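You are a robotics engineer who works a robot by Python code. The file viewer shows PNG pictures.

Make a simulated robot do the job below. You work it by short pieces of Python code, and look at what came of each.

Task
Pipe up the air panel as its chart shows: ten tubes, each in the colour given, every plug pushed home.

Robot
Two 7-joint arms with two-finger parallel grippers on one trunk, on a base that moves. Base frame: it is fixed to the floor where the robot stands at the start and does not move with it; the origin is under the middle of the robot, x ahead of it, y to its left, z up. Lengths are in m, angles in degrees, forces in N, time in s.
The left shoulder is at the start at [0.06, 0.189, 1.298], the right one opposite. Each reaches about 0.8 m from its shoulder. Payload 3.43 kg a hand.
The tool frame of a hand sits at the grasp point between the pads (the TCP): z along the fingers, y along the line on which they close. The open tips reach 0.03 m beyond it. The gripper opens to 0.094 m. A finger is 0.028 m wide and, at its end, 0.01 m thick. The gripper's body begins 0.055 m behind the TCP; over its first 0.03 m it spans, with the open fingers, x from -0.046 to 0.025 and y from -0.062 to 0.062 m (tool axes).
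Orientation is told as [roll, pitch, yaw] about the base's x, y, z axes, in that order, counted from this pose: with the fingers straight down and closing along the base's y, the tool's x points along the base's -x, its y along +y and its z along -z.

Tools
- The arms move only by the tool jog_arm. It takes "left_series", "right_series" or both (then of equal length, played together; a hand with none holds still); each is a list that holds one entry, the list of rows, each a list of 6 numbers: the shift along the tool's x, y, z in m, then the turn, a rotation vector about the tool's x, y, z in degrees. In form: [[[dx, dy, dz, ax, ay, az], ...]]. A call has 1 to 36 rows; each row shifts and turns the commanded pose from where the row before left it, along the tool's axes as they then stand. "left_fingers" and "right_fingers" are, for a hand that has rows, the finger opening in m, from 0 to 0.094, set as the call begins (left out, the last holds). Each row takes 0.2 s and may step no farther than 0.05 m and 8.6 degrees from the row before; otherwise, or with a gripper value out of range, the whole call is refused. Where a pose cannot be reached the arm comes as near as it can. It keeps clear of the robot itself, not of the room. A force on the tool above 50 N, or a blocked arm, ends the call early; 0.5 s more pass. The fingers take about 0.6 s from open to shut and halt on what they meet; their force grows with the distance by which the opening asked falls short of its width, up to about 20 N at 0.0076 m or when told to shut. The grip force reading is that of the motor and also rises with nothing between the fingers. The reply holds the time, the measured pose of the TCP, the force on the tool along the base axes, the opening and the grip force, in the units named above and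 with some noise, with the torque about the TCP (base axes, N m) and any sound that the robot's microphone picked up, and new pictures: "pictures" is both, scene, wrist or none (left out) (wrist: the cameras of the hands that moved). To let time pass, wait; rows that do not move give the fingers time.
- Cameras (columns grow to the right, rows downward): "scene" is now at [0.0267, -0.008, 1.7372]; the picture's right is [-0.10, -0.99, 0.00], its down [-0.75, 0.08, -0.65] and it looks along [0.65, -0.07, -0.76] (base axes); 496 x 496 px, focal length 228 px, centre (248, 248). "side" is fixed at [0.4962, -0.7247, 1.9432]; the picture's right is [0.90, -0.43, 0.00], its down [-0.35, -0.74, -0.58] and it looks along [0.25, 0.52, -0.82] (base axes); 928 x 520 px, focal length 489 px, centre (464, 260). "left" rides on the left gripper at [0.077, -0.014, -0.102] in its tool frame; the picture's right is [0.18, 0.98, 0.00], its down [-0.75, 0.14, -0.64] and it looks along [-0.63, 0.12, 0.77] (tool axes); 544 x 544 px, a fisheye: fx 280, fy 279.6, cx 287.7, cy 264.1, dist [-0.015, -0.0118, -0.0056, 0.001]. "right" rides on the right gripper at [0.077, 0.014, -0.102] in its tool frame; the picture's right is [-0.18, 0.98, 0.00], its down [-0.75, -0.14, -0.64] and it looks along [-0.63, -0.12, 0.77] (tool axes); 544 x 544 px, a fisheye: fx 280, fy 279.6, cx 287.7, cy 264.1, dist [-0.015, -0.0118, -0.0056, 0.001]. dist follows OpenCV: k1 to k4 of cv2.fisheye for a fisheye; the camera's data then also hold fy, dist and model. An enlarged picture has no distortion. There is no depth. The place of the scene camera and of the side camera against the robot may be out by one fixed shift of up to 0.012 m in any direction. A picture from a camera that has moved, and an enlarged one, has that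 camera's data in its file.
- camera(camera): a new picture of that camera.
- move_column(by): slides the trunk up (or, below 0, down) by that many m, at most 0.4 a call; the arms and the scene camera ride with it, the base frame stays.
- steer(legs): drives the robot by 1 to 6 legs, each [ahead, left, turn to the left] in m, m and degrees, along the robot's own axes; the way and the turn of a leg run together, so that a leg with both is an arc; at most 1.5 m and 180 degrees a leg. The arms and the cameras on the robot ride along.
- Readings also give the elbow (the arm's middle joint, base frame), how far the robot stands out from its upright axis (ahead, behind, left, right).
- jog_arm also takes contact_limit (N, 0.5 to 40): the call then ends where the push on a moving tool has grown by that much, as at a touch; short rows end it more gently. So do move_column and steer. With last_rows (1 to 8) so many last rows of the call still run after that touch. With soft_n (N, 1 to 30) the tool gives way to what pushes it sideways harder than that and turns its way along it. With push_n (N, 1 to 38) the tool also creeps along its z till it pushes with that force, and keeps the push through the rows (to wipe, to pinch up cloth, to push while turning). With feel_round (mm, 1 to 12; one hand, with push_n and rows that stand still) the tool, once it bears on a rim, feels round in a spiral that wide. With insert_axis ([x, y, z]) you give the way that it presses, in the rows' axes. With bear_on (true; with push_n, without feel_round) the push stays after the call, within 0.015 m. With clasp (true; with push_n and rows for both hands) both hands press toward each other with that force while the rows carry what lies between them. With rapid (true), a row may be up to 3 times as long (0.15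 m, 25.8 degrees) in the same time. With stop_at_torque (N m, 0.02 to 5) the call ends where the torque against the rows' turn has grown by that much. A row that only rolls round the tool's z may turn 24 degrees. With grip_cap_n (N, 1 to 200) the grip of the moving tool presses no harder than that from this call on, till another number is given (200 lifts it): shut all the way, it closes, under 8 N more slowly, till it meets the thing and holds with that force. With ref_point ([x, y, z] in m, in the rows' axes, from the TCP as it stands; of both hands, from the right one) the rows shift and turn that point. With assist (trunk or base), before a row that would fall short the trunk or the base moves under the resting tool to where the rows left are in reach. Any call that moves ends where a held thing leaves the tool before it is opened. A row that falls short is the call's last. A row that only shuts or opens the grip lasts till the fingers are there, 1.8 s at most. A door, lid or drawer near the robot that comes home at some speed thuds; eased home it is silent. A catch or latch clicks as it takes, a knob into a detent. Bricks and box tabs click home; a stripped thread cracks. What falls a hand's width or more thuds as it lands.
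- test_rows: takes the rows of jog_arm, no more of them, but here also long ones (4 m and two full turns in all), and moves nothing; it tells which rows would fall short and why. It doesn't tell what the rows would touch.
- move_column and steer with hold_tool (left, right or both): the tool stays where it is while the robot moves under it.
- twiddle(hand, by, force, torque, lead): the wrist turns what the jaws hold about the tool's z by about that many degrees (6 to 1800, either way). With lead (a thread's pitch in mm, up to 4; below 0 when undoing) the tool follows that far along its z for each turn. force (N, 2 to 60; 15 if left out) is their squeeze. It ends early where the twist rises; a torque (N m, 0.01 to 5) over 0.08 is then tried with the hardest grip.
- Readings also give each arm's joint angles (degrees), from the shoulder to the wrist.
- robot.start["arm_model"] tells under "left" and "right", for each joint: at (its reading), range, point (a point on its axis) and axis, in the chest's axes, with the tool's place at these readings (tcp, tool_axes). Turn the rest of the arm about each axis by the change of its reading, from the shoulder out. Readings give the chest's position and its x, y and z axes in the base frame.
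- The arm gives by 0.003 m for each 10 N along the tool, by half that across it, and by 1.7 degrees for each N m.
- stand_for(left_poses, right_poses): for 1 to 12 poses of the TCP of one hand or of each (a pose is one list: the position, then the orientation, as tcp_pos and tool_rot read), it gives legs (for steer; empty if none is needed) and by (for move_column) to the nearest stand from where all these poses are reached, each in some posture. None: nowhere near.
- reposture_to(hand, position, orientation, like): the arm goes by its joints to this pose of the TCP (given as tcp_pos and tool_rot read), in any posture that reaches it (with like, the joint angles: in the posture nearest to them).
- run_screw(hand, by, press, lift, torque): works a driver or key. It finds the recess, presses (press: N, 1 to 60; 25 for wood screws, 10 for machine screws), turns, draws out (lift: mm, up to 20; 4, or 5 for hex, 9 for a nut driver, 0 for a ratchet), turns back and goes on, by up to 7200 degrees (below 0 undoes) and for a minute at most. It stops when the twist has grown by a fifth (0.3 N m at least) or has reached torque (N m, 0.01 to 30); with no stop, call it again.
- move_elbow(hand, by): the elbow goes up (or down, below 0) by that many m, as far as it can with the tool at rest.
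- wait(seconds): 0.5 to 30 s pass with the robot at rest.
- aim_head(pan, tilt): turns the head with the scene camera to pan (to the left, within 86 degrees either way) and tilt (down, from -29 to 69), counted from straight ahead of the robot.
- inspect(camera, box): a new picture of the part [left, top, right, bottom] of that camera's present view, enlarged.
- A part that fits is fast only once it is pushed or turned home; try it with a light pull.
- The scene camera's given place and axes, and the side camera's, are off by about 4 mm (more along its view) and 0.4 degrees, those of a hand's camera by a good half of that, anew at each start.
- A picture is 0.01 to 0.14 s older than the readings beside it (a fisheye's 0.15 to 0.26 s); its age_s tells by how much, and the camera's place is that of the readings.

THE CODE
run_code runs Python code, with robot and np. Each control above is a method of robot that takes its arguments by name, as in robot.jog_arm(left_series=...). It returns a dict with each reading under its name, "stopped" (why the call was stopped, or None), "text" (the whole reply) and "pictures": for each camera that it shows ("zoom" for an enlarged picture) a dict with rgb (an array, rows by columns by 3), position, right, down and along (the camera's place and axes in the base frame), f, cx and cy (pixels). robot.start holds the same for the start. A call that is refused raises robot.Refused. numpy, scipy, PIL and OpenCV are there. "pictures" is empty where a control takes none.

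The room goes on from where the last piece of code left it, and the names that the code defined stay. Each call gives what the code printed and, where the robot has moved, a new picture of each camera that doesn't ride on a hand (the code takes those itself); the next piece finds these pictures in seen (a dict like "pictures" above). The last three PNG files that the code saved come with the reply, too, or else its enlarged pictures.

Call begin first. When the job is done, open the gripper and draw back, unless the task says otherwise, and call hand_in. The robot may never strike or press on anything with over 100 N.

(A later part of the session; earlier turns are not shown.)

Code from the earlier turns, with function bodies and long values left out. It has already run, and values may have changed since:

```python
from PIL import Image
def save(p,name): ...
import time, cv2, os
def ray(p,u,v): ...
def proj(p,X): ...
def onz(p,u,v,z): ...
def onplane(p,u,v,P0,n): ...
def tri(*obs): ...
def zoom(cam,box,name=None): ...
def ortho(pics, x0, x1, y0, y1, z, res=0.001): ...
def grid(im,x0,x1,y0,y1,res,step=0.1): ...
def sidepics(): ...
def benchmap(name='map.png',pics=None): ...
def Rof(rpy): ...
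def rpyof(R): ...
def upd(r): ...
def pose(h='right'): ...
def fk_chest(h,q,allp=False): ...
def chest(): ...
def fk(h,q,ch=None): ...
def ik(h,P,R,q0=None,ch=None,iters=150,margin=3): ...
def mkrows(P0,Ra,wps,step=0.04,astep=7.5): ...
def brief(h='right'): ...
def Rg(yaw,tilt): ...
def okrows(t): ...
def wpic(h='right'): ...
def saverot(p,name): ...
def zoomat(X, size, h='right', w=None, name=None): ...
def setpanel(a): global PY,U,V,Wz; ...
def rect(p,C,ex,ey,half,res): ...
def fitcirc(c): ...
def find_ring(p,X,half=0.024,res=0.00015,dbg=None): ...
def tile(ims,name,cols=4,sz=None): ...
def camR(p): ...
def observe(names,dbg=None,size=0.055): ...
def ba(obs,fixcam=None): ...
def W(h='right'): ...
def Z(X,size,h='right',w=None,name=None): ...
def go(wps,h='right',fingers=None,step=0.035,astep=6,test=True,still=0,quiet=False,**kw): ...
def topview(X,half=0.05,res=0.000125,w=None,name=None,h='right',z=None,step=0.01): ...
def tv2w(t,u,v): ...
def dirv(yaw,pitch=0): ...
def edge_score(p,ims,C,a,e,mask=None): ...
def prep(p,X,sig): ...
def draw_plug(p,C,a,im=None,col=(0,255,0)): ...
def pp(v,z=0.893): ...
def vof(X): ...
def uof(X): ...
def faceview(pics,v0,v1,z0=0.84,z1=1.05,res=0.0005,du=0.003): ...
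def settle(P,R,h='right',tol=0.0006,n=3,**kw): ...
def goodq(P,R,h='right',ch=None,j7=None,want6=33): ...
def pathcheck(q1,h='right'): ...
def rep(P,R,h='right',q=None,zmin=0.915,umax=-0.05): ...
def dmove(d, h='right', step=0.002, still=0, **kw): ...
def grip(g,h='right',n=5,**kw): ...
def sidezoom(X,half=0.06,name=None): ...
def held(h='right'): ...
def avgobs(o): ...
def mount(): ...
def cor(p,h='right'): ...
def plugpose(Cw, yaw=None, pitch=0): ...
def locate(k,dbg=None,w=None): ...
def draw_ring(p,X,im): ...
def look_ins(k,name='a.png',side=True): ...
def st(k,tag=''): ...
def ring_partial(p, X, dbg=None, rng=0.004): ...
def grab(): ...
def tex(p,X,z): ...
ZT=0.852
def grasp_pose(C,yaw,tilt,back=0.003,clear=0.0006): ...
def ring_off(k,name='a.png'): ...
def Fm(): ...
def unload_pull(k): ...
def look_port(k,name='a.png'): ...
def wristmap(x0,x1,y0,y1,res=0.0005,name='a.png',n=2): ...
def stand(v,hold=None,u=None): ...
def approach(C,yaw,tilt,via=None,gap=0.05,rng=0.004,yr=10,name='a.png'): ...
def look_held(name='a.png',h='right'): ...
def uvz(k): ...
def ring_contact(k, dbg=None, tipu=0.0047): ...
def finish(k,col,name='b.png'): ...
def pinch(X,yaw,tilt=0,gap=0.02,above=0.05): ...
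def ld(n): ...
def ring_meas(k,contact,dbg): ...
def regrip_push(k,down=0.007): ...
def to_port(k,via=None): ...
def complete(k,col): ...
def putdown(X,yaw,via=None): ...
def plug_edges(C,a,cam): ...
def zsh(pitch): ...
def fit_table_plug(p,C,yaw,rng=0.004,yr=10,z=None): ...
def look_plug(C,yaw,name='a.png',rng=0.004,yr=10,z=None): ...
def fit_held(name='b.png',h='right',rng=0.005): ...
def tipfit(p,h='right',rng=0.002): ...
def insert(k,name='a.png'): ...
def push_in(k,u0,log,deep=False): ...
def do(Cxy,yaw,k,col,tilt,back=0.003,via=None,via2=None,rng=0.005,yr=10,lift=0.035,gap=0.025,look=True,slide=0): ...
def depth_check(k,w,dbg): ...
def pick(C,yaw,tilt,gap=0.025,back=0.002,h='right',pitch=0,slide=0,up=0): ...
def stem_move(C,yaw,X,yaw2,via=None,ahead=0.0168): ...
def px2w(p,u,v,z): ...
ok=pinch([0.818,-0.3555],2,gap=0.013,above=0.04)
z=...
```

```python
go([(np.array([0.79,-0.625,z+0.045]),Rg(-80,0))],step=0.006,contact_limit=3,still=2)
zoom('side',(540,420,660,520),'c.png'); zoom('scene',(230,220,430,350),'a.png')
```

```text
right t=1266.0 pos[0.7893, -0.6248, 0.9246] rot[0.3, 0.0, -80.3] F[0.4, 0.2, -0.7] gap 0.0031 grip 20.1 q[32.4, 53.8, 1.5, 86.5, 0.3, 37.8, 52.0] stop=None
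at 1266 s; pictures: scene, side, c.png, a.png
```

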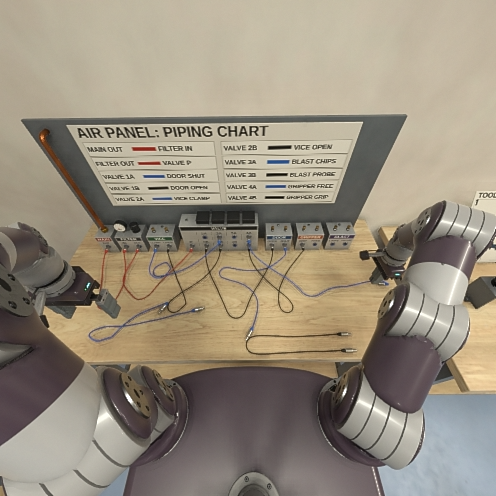

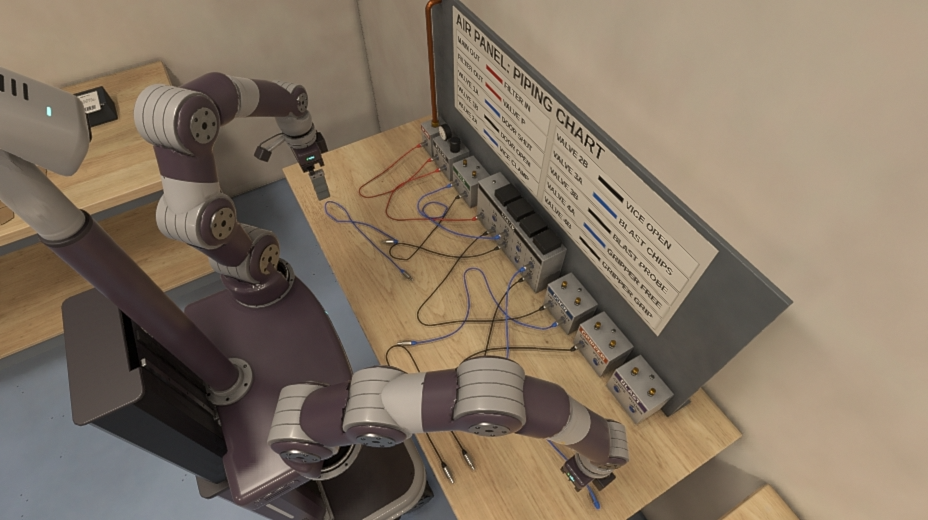

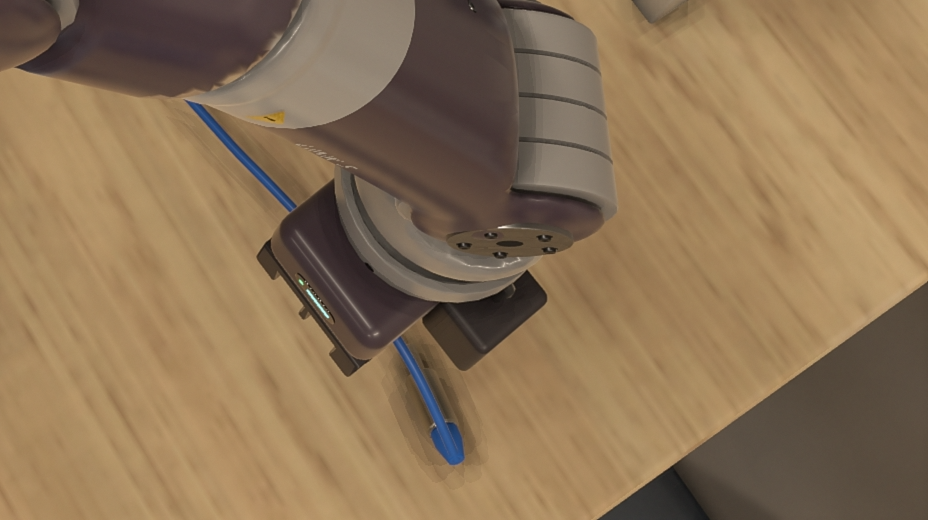

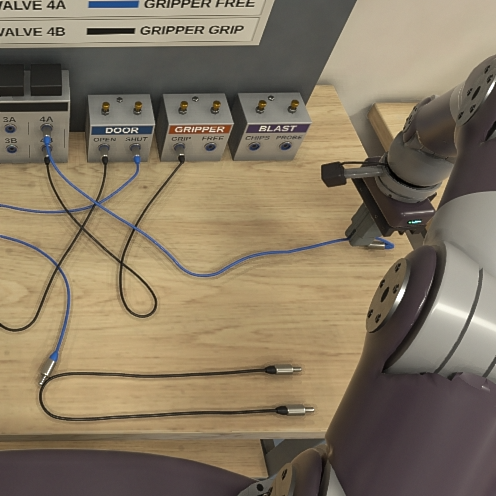

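```python
go([(np.array([0.79,-0.60,z+0.085]),Rg(-70,0)),(np.array([0.81,-0.52,z+0.085]),Rg(-25,0))],step=0.012,still=6,quiet=True)
go([(np.array([0.79,-0.51,z+0.05]),Rg(-25,0)),(np.array([0.745,-0.485,z+0.012]),Rg(-25,0)),(np.array([0.735,-0.48,z+0.002]),Rg(-25,0))],step=0.006,contact_limit=3,still=2)
zoom('scene',(230,220,430,350),'a.png');zoom('side',(470,350,620,470),'c.png')
```

```text
right t=1275.5 pos[0.735, -0.482, 0.8811] rot[0.1, 0.2, -24.9] F[-0.1, 0.3, -1.1] gap 0.0031 grip 20.3 q[16.9, 43.8, 13.7, 106.1, 0.9, 16.5, 11.2] stop=None
at 1276 s; pictures: scene, side, a.png, c.png
```

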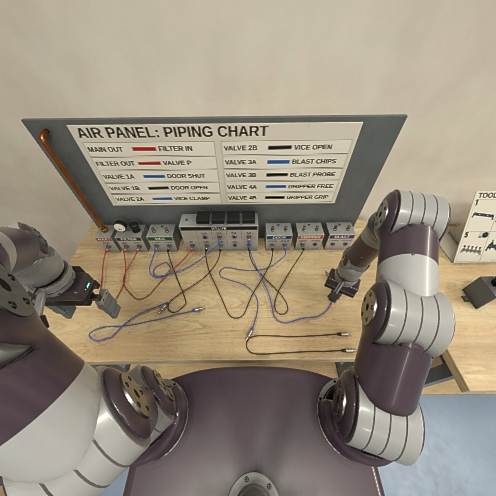

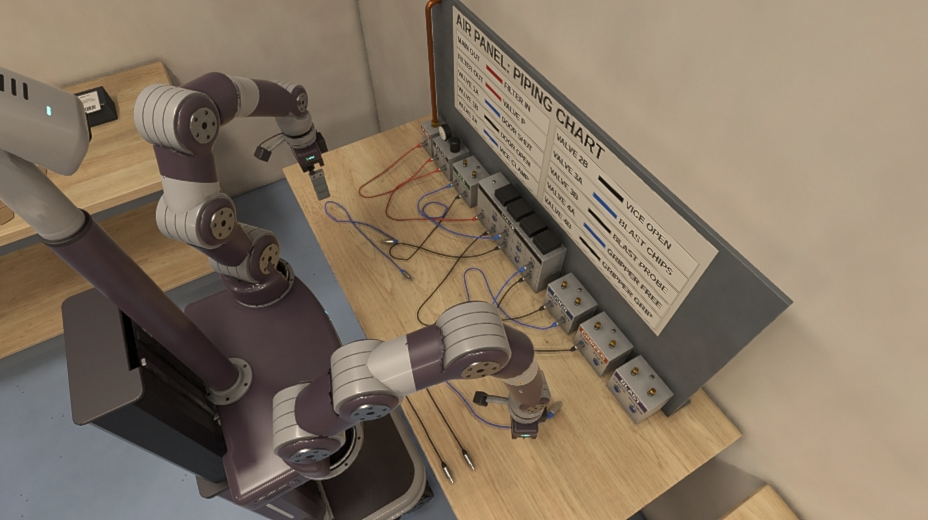

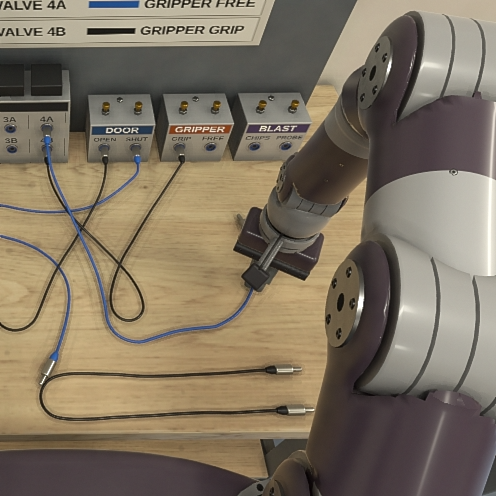

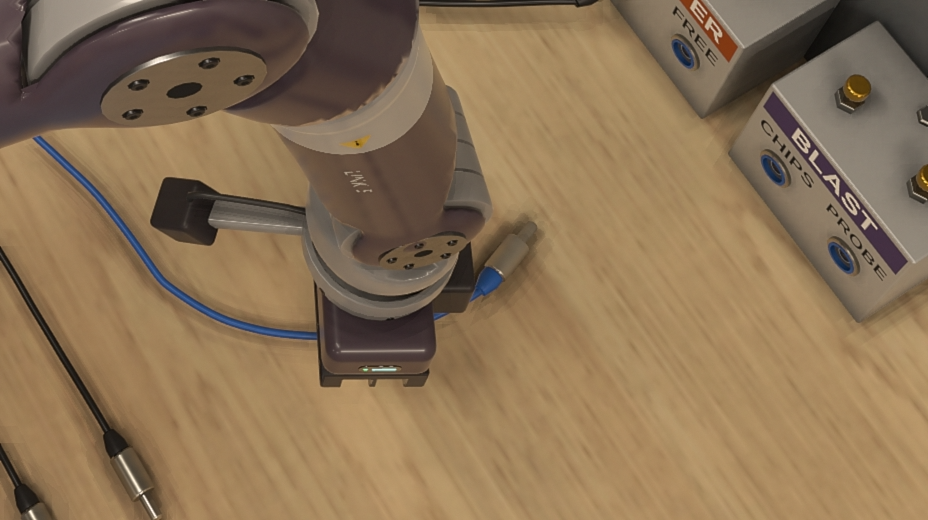

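```python
dmove([0,0,-0.0015],still=1)
ims=[]
for g in (0.012,0.025,0.045,0.07,0.094):
    grip(g,n=3); ims.append(W()['rgb'][::-1,::-1])
tile(ims,'a.png',3,sz=330)
zoom('side',(470,350,620,470),'c.png')
```

```text
at 1281 s; pictures: scene, side, a.png, c.png
```

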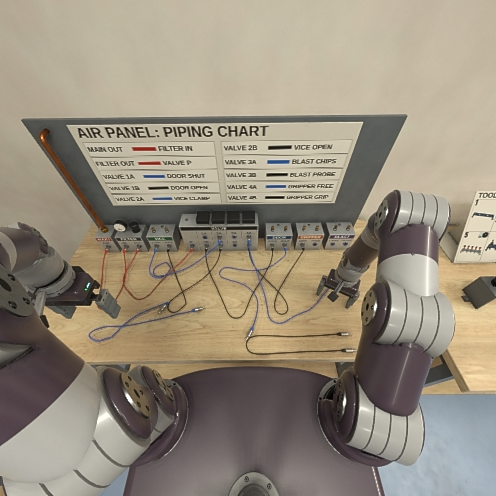

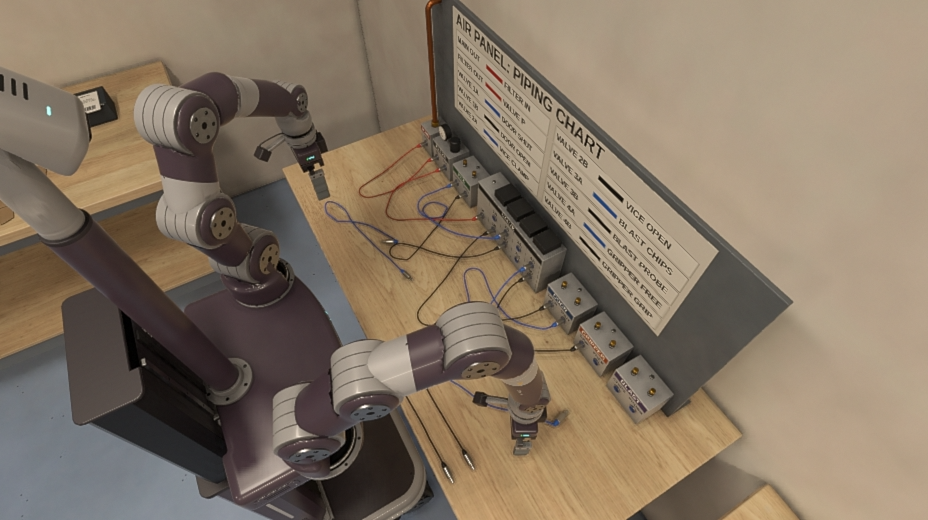

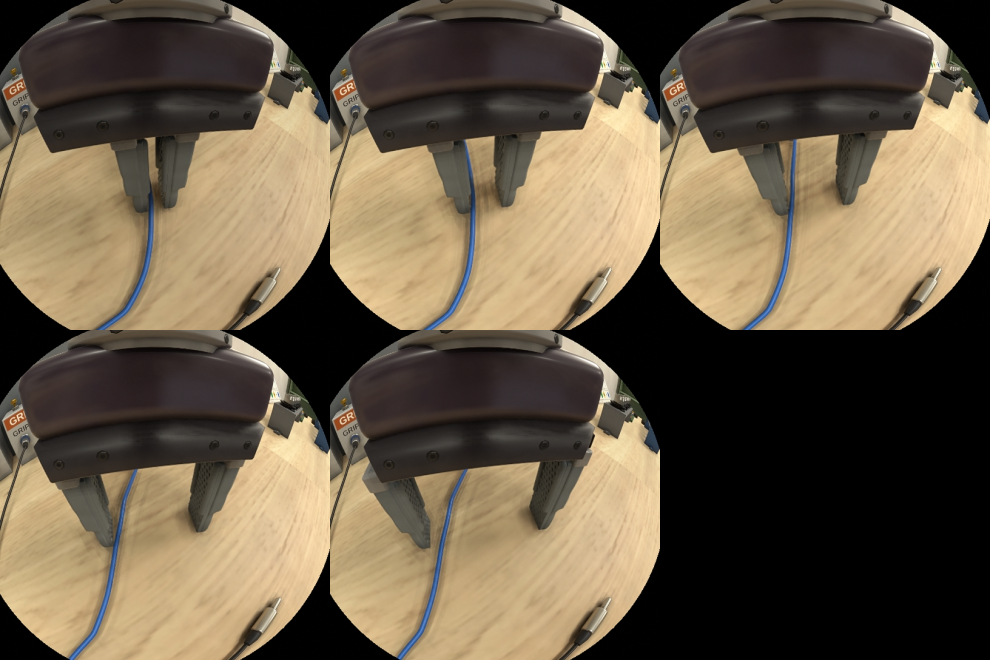

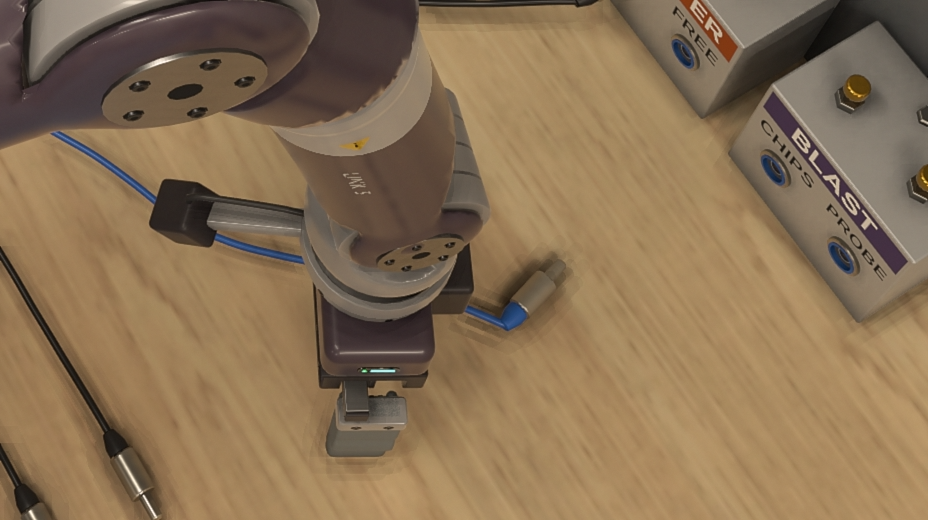

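```python
dmove([0,0,0.05],step=0.015)
go((np.array([0.81,-0.50,0.97]),Rg(15,8)),fingers=0.06,still=2)
pics=wristmap(0.76,0.92,-0.58,-0.42,res=0.00025,n=1)
```

```text
right t=1284.3 pos[0.8106, -0.4988, 0.9702] rot[-0.1, -8.0, 15.2] F[0.5, -0.1, 0.3] gap 0.0602 grip 0.0 q[18.6, 38.9, 7.5, 98.1, 7.9, 28.5, -36.2] stop=None
at 1284 s; pictures: scene, side, a.png
```

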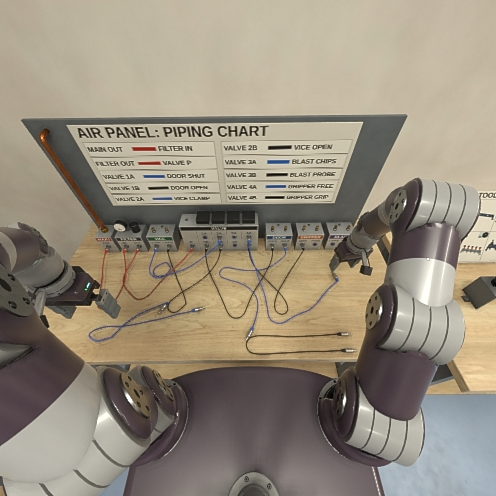

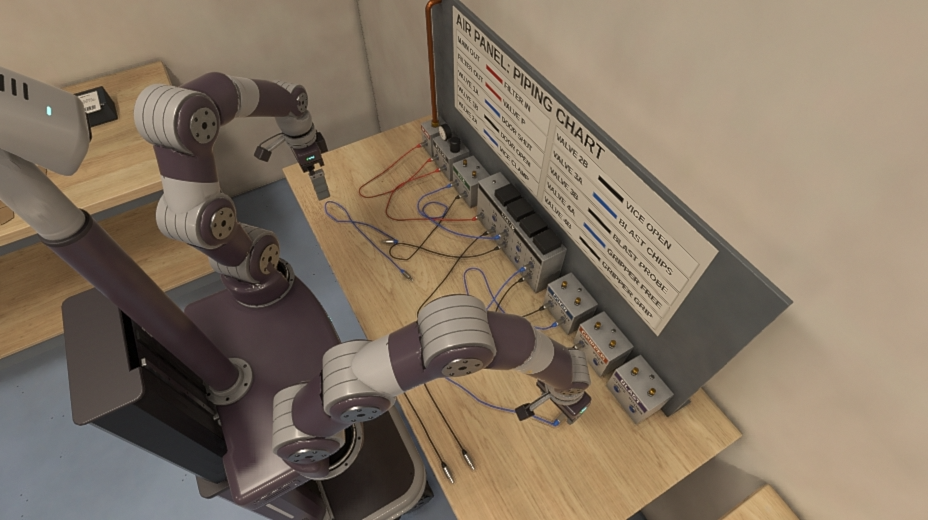

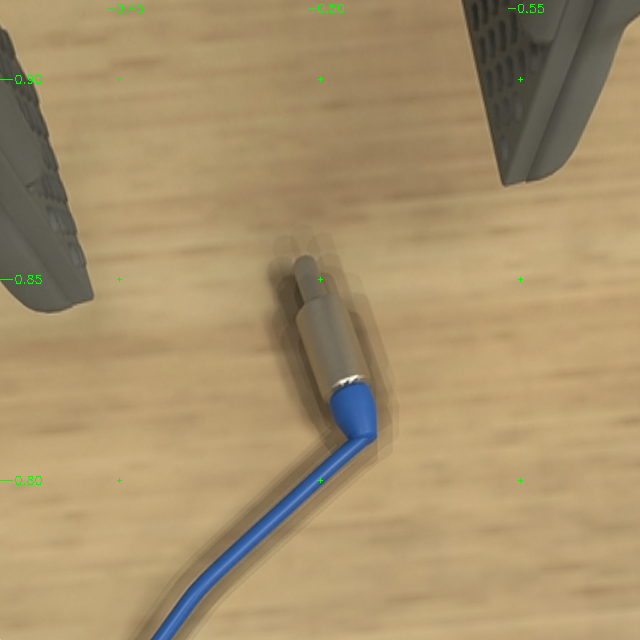

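```python
print(do([0.843,-0.4995],17,'FREE','blue',13,back=0.003))
```

```text
right t=1285.5 pos[0.8206, -0.5048, 0.9177] rot[0.0, -13.1, 16.6] F[0.6, 0.3, -0.7] gap 0.0501 grip 0.1 q[20.5, 44.3, 12.1, 95.0, 22.6, 18.9, -53.8] stop=None
plug [ 0.8393 -0.4993  0.8585] yaw 18.5 pitch -0.6 score 0.78 moved [-3.7  0.2  0. ]
touch True dz vs plan -0.8 xy err [-3.5 -0.9]
grip 0.0117 20.2
held: shift 0.6 mm pitch -1.5 score 0.73 tilt 14.5; shoulder ahead of finger corner 5.2, of box -3.5
right t=1296.8 pos[0.9133, -0.4399, 0.9147] rot[-0.2, -14.7, 5.0] F[0.6, 1.3, 0.0] gap 0.0117 grip 20.5 q[9.3, 57.7, 3.3, 78.6, 5.4, 26.0, -14.6] stop=None
   standoff needed v,z 0.9 -0.2 (ring score 38, ring-map 0.3 -0.7, tip dz [-0.1  0.2])
touch uvz [-10.8   1.5   0.6]
-9.4:[-3, 0, 0] -9.1:[-4, 0, -1] -5.5:[-4, 0, -1] -5.0:[-6, 0, 1] -3.5:[-8, 0, 0] -2.8:[-10, -1, 0] -3.7:[-12, -1, 0] 1.5:[-10, -1, 0] snap snap
m seat uvz [ 1.9 -0.   1.3] F [-12.   -2.1  -0.1] M [-0.09, 0.27, -0.06] gap 0.0117 [] 
m pull uvz [ 1.9 -0.1  1.2] F [ 4.9  3.1 -3.4] M [0.06, 0.04, 0.01] gap 0.0117 [] 
DONE {'DOPEN': 'black', '1B': 'black', '2B': 'black', 'VOPEN': 'black', 'FOUT': 'red', 'MAIN': 'red', 'P': 'red', 'FIN': 'red', 'SHUT': 'blue', '2A': 'blue', 'CLAMP': 'blue', '4B': 'black', 'GRIP': 'black', '4A': 'blue', 'FREE': 'blue'}
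True
at 1320 s; pictures: scene, side, c.png, a.png, b.png
```

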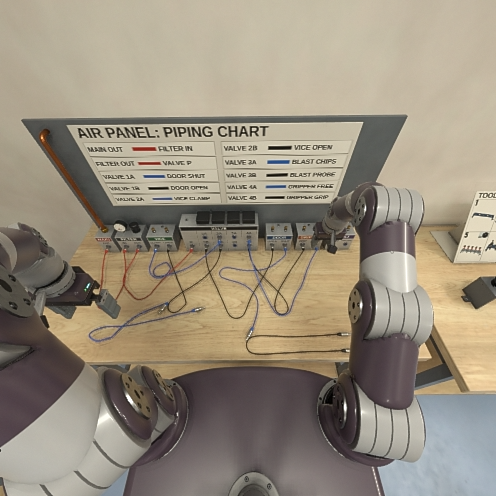

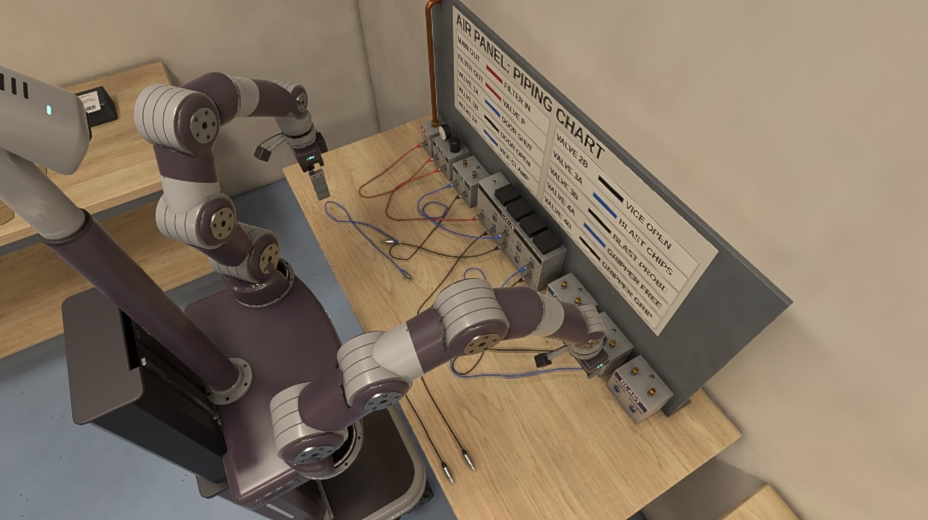

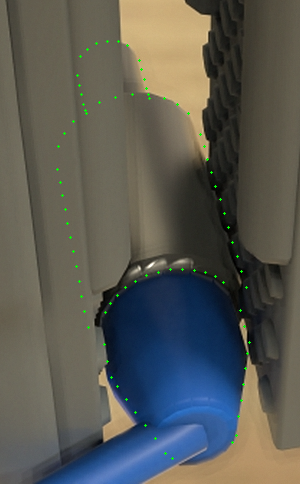

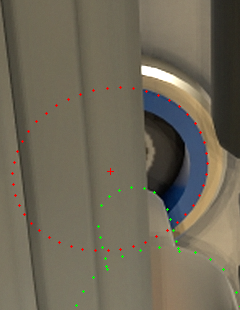

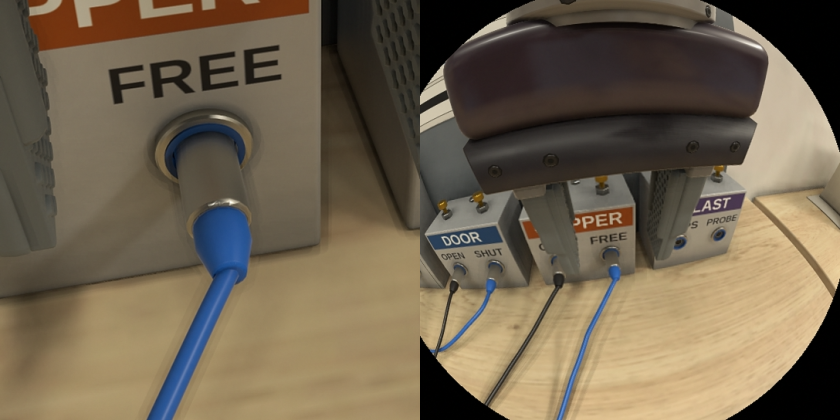

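```python
go((np.array([0.80,-0.48,1.02]),Rg(5,5)))
stand(-0.26,hold='right')
C,yaw=approach([0.556,-0.513],-86,13,via=[(np.array([0.68,-0.50,1.0]),Rg(-45,8))],rng=0.006)
```

```text
right t=1321.3 pos[0.7993, -0.4788, 1.0212] rot[0.0, -5.3, 5.0] F[0.3, -0.7, -0.2] gap 0.0497 grip 0.0 q[15.3, 32.5, 5.6, 100.4, 2.6, 36.4, -18.3] stop=None
stand [0.3057, -0.3025, 4.3] u,v -0.640 -0.262 None
right t=1328.6 pos[0.5565, -0.4884, 0.915] rot[-0.2, -13.0, -85.9] F[0.4, -0.8, 1.0] gap 0.0497 grip 0.0 q[-11.2, -11.9, 68.4, 117.5, -56.1, 15.4, 156.8] stop=None
plug [ 0.5604 -0.5094  0.8585] yaw -85.0 pitch -0.9 score 0.78 moved [4.4 3.6 0. ]
at 1329 s; pictures: scene, side, a.png
```

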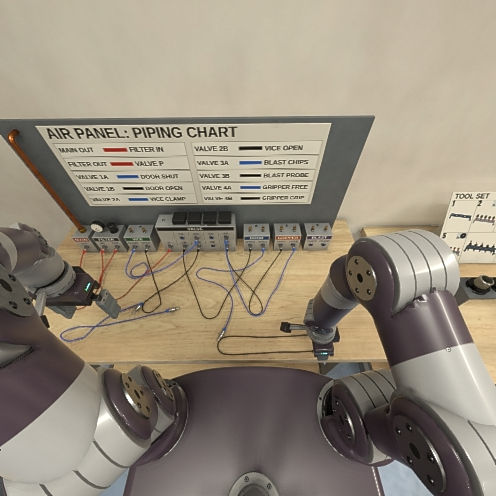

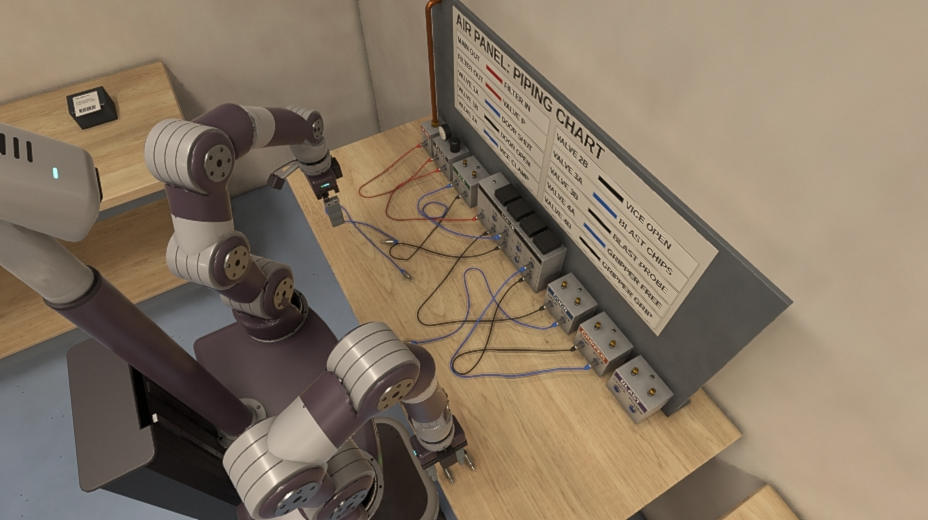

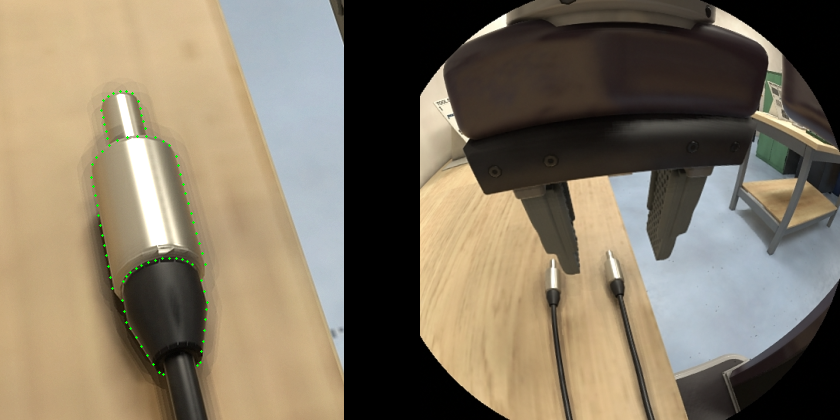

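```python
ok=pick(C,yaw,13,back=0.003)
if ok:
    dmove(Wz*0.035,step=0.01,still=3); fit_held('c.png')
    go([plugpose([0.61,-0.56,0.91],-70),plugpose([0.70,-0.61,0.91],-40)],step=0.015,still=2)
```

```text
touch True dz vs plan -1.2 xy err [-1.4 -0.2]
grip 0.0117 20.1
held: shift 2.4 mm pitch 0.5 score 0.62 tilt 12.5; shoulder ahead of finger corner 5.3, of box -6.7
right t=1341.0 pos[0.6792, -0.594, 0.9331] rot[0.0, -12.5, -39.8] F[-0.3, 0.2, 1.3] gap 0.0117 grip 20.0 q[19.9, 13.2, 39.3, 115.0, -78.5, 5.3, 102.1] stop=None
at 1341 s; pictures: scene, side, c.png
```

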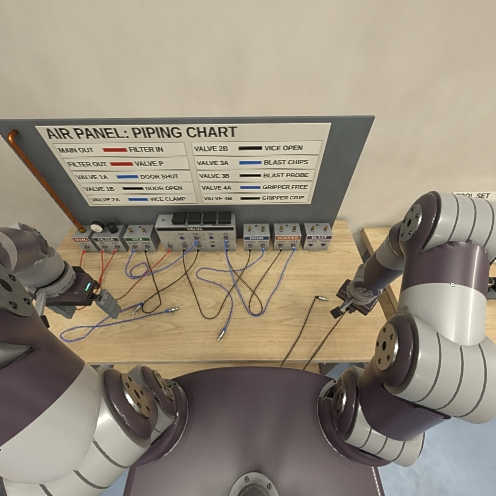

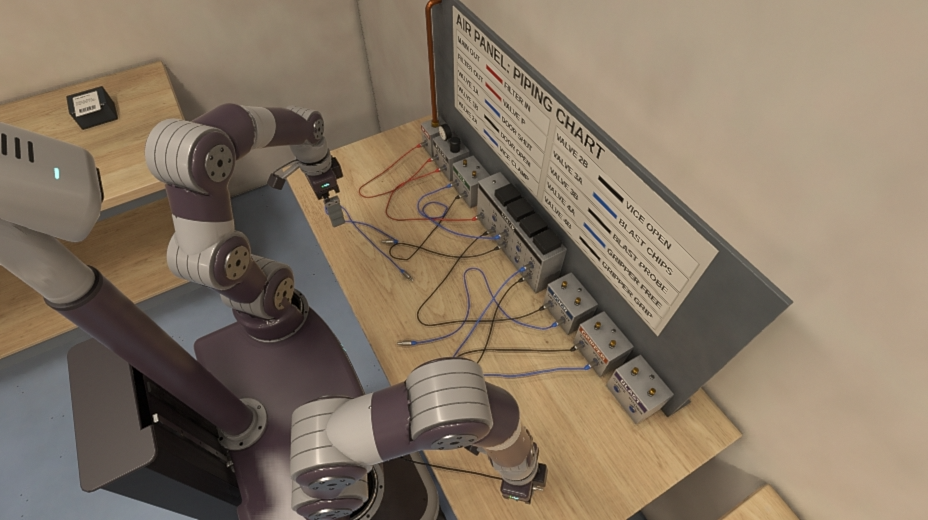

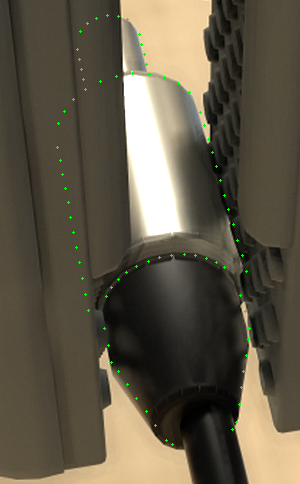

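```python
go([plugpose([0.80,-0.61,0.91],-10),plugpose([0.87,-0.59,0.90],5)],step=0.015,still=3)
fit_held('c.png')
to_port('PROBE'); print(complete('PROBE','black'))
```

```text
right t=1344.3 pos[0.8461, -0.5923, 0.9253] rot[0.0, -12.4, 4.7] F[0.0, -0.3, -0.3] gap 0.0117 grip 19.7 q[18.2, 58.0, -14.1, 106.1, 12.3, 18.8, -30.1] stop=None
held: shift 0.2 mm pitch 0.0 score 0.57 tilt 12.5; shoulder ahead of finger corner 5.5, of box -6.5
right t=1346.6 pos[0.9236, -0.5667, 0.9148] rot[0.0, -12.5, 5.3] F[1.5, 0.3, -0.1] gap 0.0117 grip 20.6 q[13.3, 69.7, -16.6, 84.3, 6.1, 30.6, -19.2] stop=None
   standoff needed v,z 1.9 -0.5 (ring score 30, ring-map 1.5 -1.3, tip dz [-0.1  0.1])
touch uvz [-8.7  1.8  0.3]
-8.6:[-2, 0, 0] -7.0:[-4, 1, 3] -7.5:[-3, 0, 2] -6.6:[-5, 0, 1] -3.7:[-8, 0, 2] -2.4:[-11, 1, 3] -2.6:[-13, 2, 3] 0.9:[-10, 0, 3] snap snap
m seat uvz [ 0.1  1.6 -0.2] F [-10.   -0.5   1.2] M [-0.04, 0.19, -0.04] gap 0.0117 [] 
m pull uvz [ 0.1  1.5 -0.3] F [ 4.7  2.6 -1.5] M [0.08, -0.07, 0.08] gap 0.0117 [] 
DONE {'DOPEN': 'black', '1B': 'black', '2B': 'black', 'VOPEN': 'black', 'FOUT': 'red', 'MAIN': 'red', 'P': 'red', 'FIN': 'red', 'SHUT': 'blue', '2A': 'blue', 'CLAMP': 'blue', '4B': 'black', 'GRIP': 'black', '4A': 'blue', 'FREE': 'blue', 'PROBE': 'black'}
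True
at 1369 s; pictures: scene, side, c.png, a.png, b.png
```

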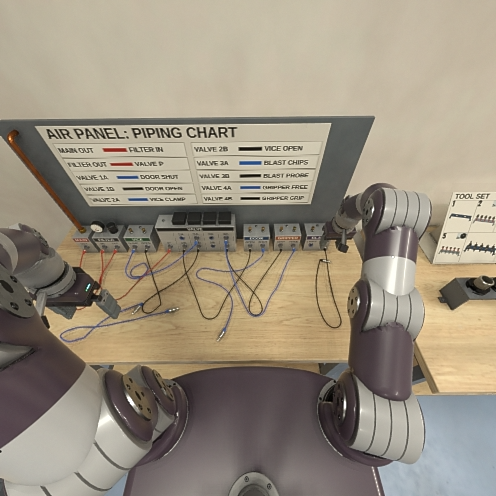

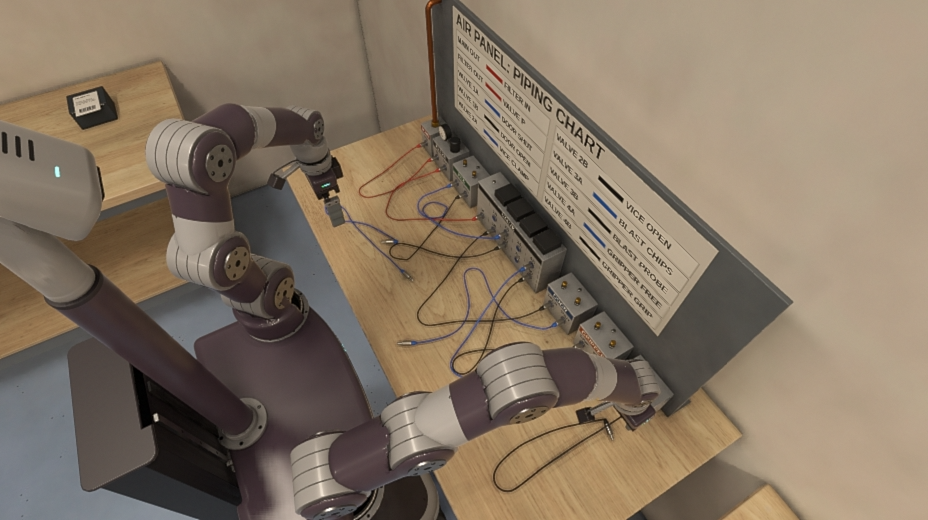

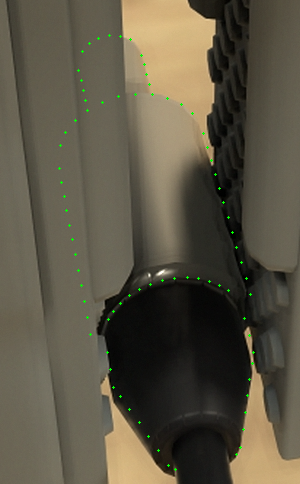

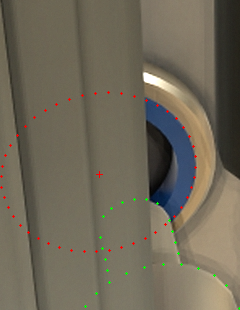

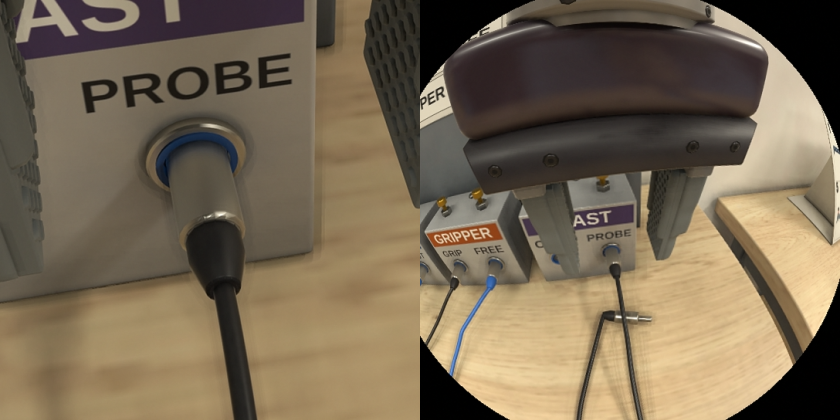

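```python
go((np.array([0.85,-0.56,0.98]),Rg(5,0)),fingers=0.094,still=2)
pics=wristmap(0.76,0.96,-0.66,-0.46,res=0.00025,n=2)
```

```text
right t=1369.9 pos[0.8513, -0.5605, 0.9802] rot[-0.1, 0.0, 4.7] F[-0.5, 0.1, -0.1] gap 0.0939 grip 0.1 q[12.5, 55.7, -15.1, 95.1, -0.2, 44.1, -12.9] stop=None
at 1370 s; pictures: scene, side, a.png
```

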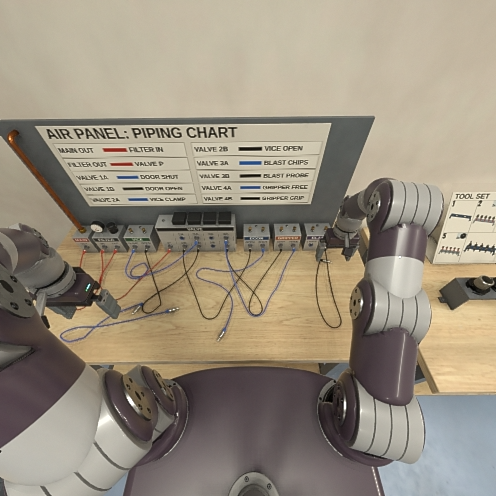

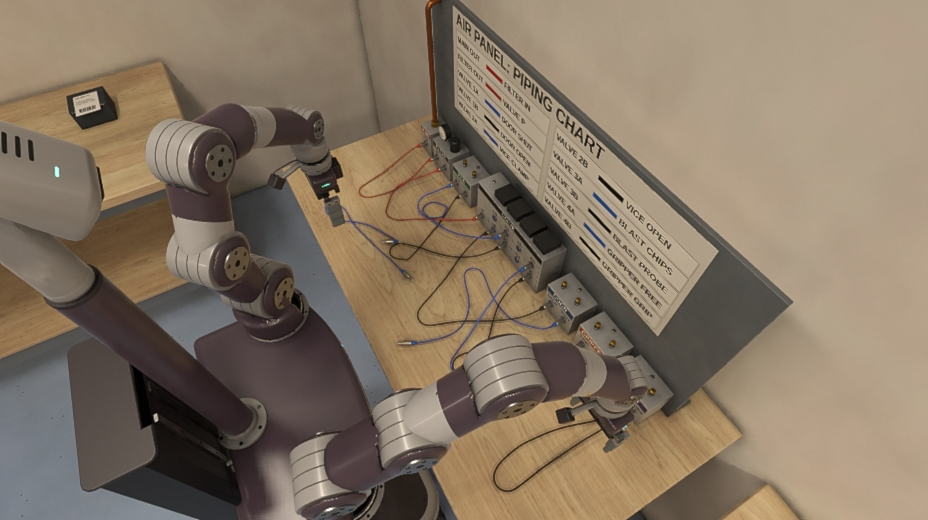

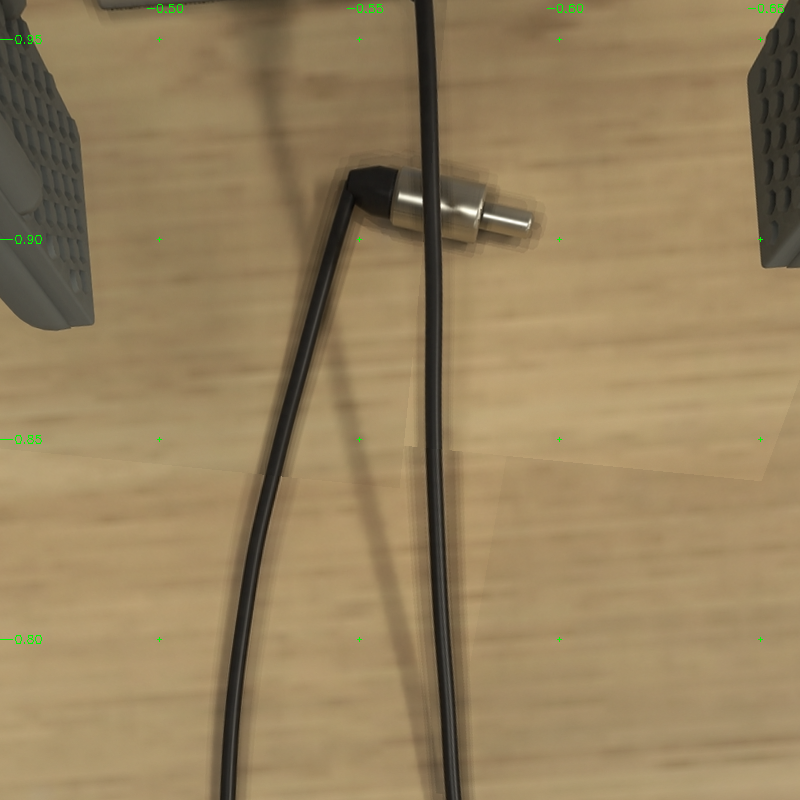

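```python
ok=pinch([0.855,-0.5315],-14,gap=0.014,above=0.04)
if ok:
    P,R=pose(); z=P[2]
    go([(np.array([0.84,-0.48,z+0.002]),Rg(-5,0)),(np.array([0.84,-0.475,z+0.002]),Rg(0,0)),(np.array([0.845,-0.485,z+0.075]),Rg(0,0))],step=0.008,contact_limit=4,still=6)
    zoom('side',(520,350,670,470),'b.png')
    go([(np.array([0.84,-0.485,z+0.045]),Rg(0,0)),(np.array([0.80,-0.485,z+0.010]),Rg(0,0)),(np.array([0.79,-0.485,z+0.001]),Rg(0,0))],step=0.006,contact_limit=3,still=2)
    for g in (0.012,0.025,0.045): grip(g,n=3)
    dmove([0,0,0.05],step=0.012)
    go((np.array([0.85,-0.50,0.97]),Rg(5,8)),fingers=0.07,still=2)
    pics=wristmap(0.78,0.96,-0.60,-0.42,res=0.00025,n=1)
```

```text
touch dz -0.2 True
gap 0.0035
right t=1384.4 pos[0.8445, -0.484, 0.9547] rot[0.0, 0.0, -0.5] F[0.2, 0.3, -0.3] gap 0.0035 grip 20.2 q[3.4, 55.0, -10.3, 96.1, 0.1, 39.1, 1.2] stop=None
right t=1389.3 pos[0.7914, -0.4842, 0.8818] rot[-0.1, 0.1, 0.1] F[-0.5, -0.5, 0.2] gap 0.0035 grip 19.8 q[3.5, 55.8, -2.9, 105.5, 0.0, 21.6, 0.7] stop=None
right t=1394.8 pos[0.8511, -0.5024, 0.969] rot[0.3, -8.0, 5.2] F[-0.2, 0.8, -0.8] gap 0.0704 grip 0.0 q[6.2, 49.0, -7.1, 101.0, 2.6, 29.3, -9.3] stop=None
at 1395 s; pictures: scene, side, b.png, a.png
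```

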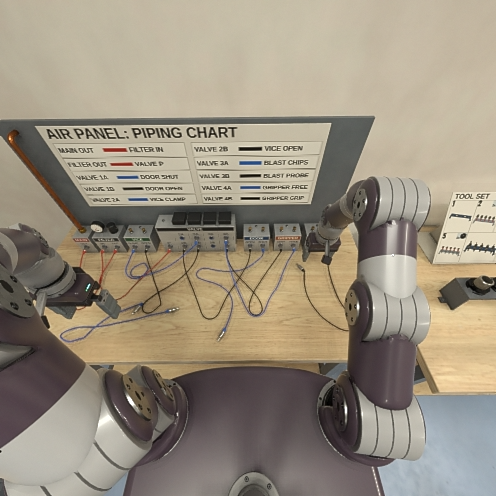

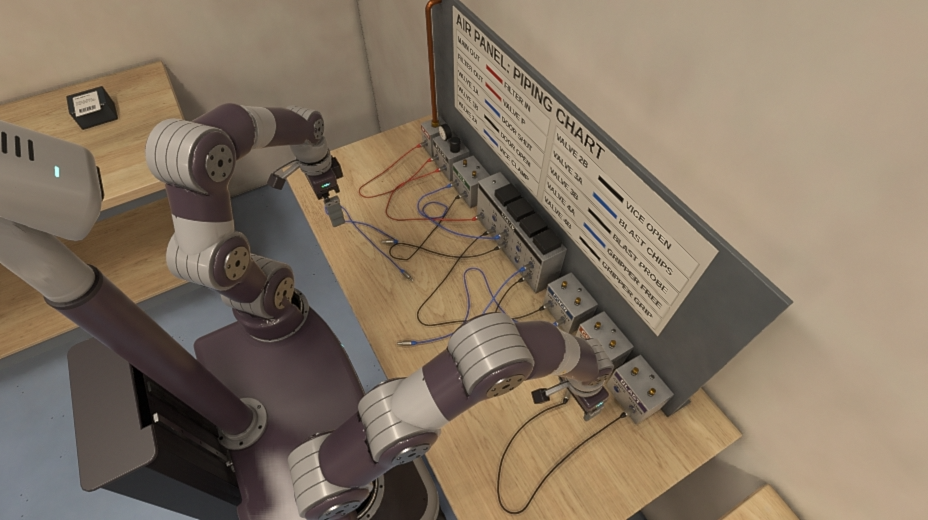

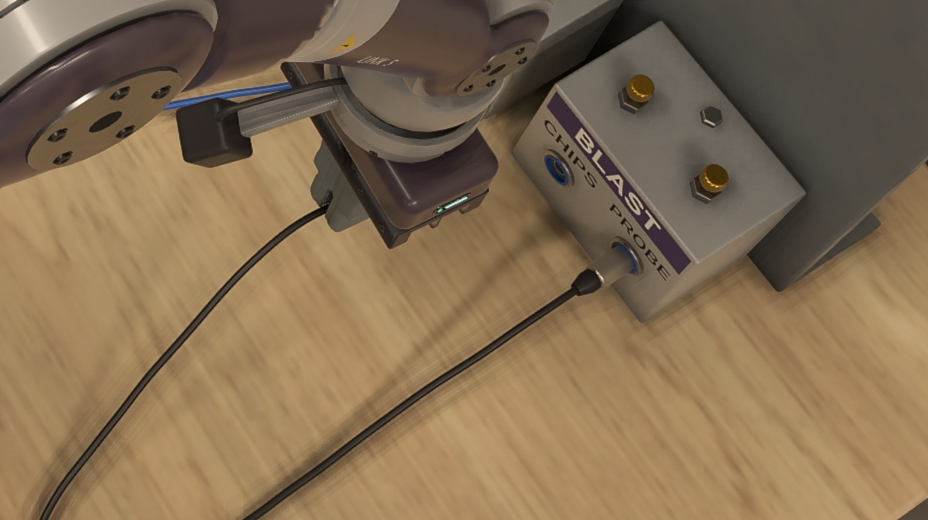

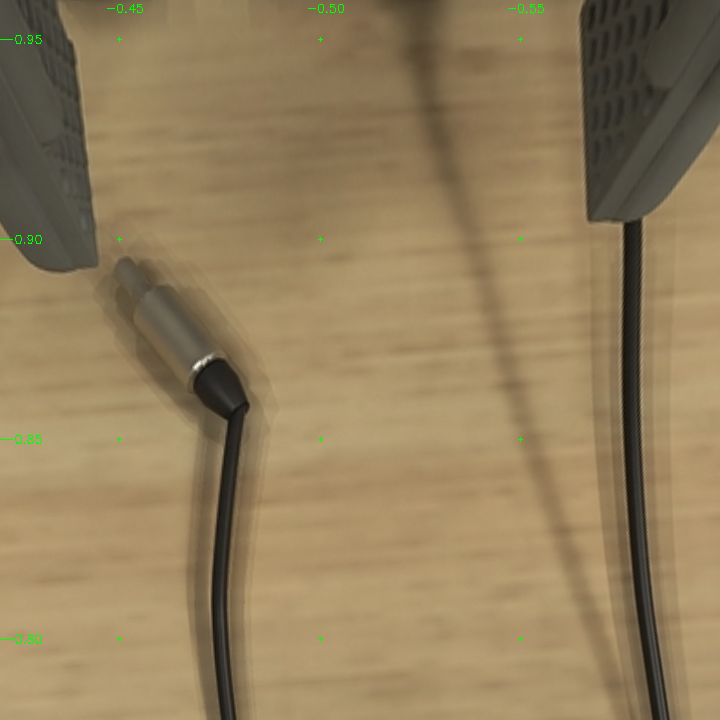

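```python
go((np.array([0.76,-0.33,1.05]),Rg(5,0)),fingers=0.094)
stand(-0.02,hold='right')
go((np.array([0.74,-0.10,1.08]),Rg(5,0)),still=2)
pics=wristmap(0.52,0.96,-0.36,0.16,res=0.00055,n=2)
```

```text
right t=1397.3 pos[0.7584, -0.3323, 1.0509] rot[-0.1, -0.2, 4.7] F[0.2, -0.1, -0.3] gap 0.0942 grip 0.0 q[-18.6, 35.2, -7.9, 107.7, -0.3, 44.8, 18.3] stop=None
stand [0.2847, -0.0715, 4.1] u,v -0.639 -0.026 None
right t=1404.5 pos[0.7404, -0.0998, 1.0791] rot[-0.1, -0.1, 4.8] F[-0.2, -0.1, 0.4] gap 0.0942 grip 0.1 q[-18.1, 30.8, -4.9, 104.2, -0.2, 49.7, 17.6] stop=None
at 1404 s; pictures: scene, side, a.png
```

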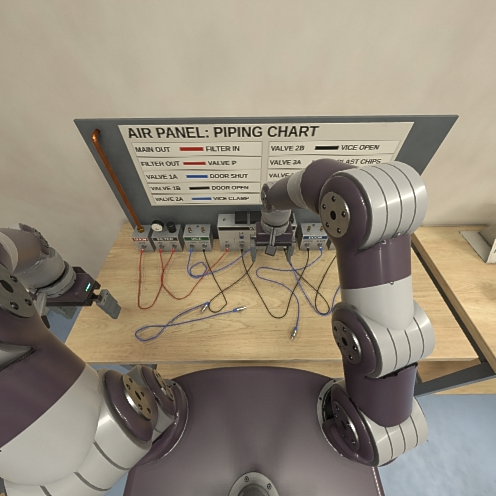

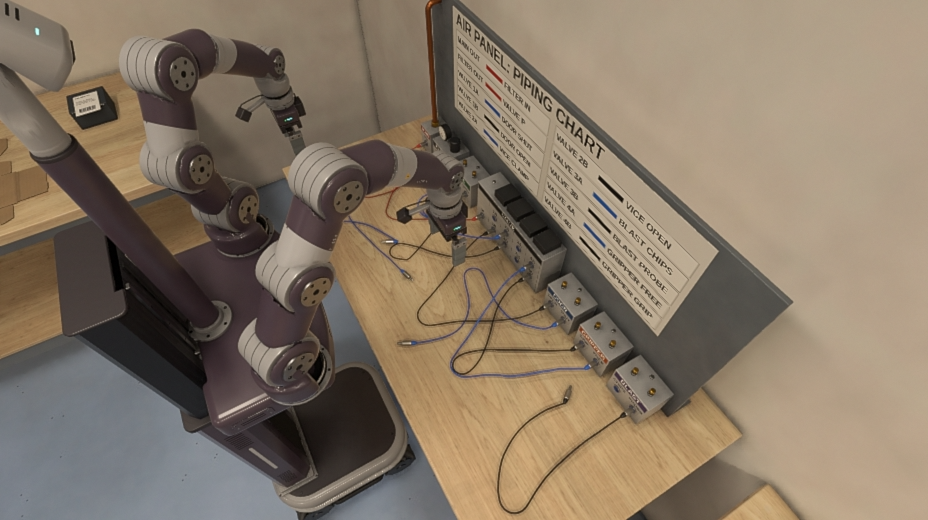

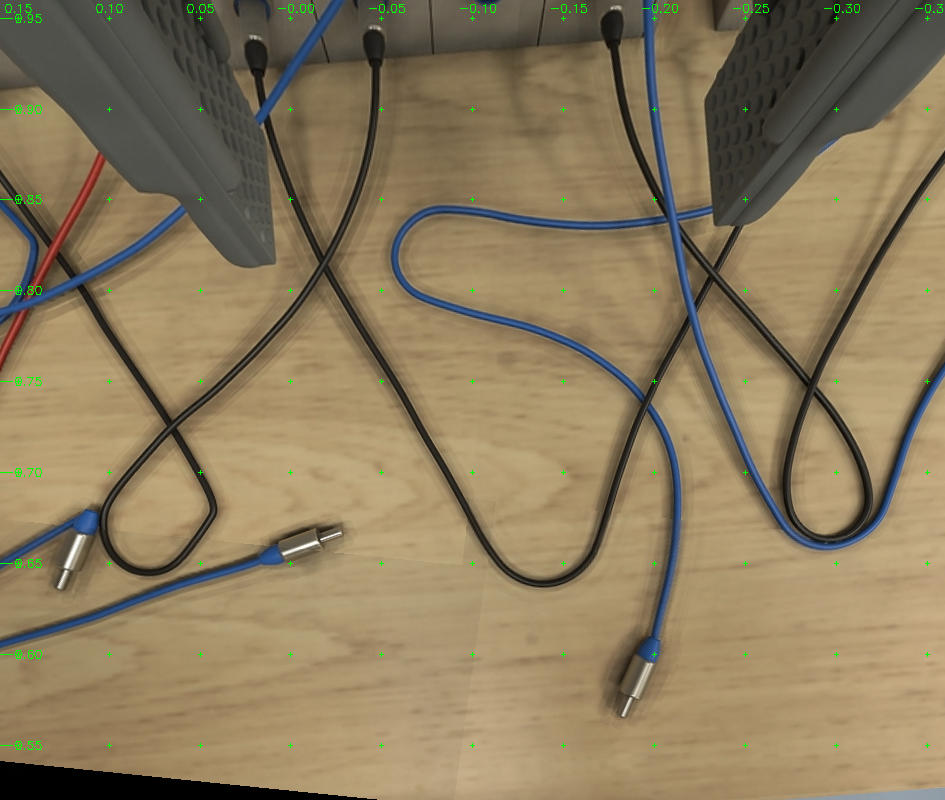

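```python
go((np.array([0.768,-0.155,0.95]),Rg(63,0)),fingers=0.03,still=2)
w=W(); p=Z([0.768,-0.155,ZT+0.003],0.10,w=w)
im=p['rgb'].copy()
for dx in (-0.014,0,0.014):
    u,v=proj(p,np.array([0.768,-0.155,ZT+0.002])+dirv(63)*dx); cv2.circle(im,(int(u),int(v)),3,(0,255,0),-1)
Image.fromarray(im[::-1,::-1]).save('a.png')
```

```text
right t=1407.1 pos[0.7668, -0.1557, 0.9512] rot[0.0, -0.1, 63.4] F[0.7, 0.1, -0.4] gap 0.0298 grip 0.0 q[-9.5, 43.1, 3.3, 102.0, 0.1, 31.3, -49.8] stop=None
at 1407 s; pictures: scene, side, a.png
```

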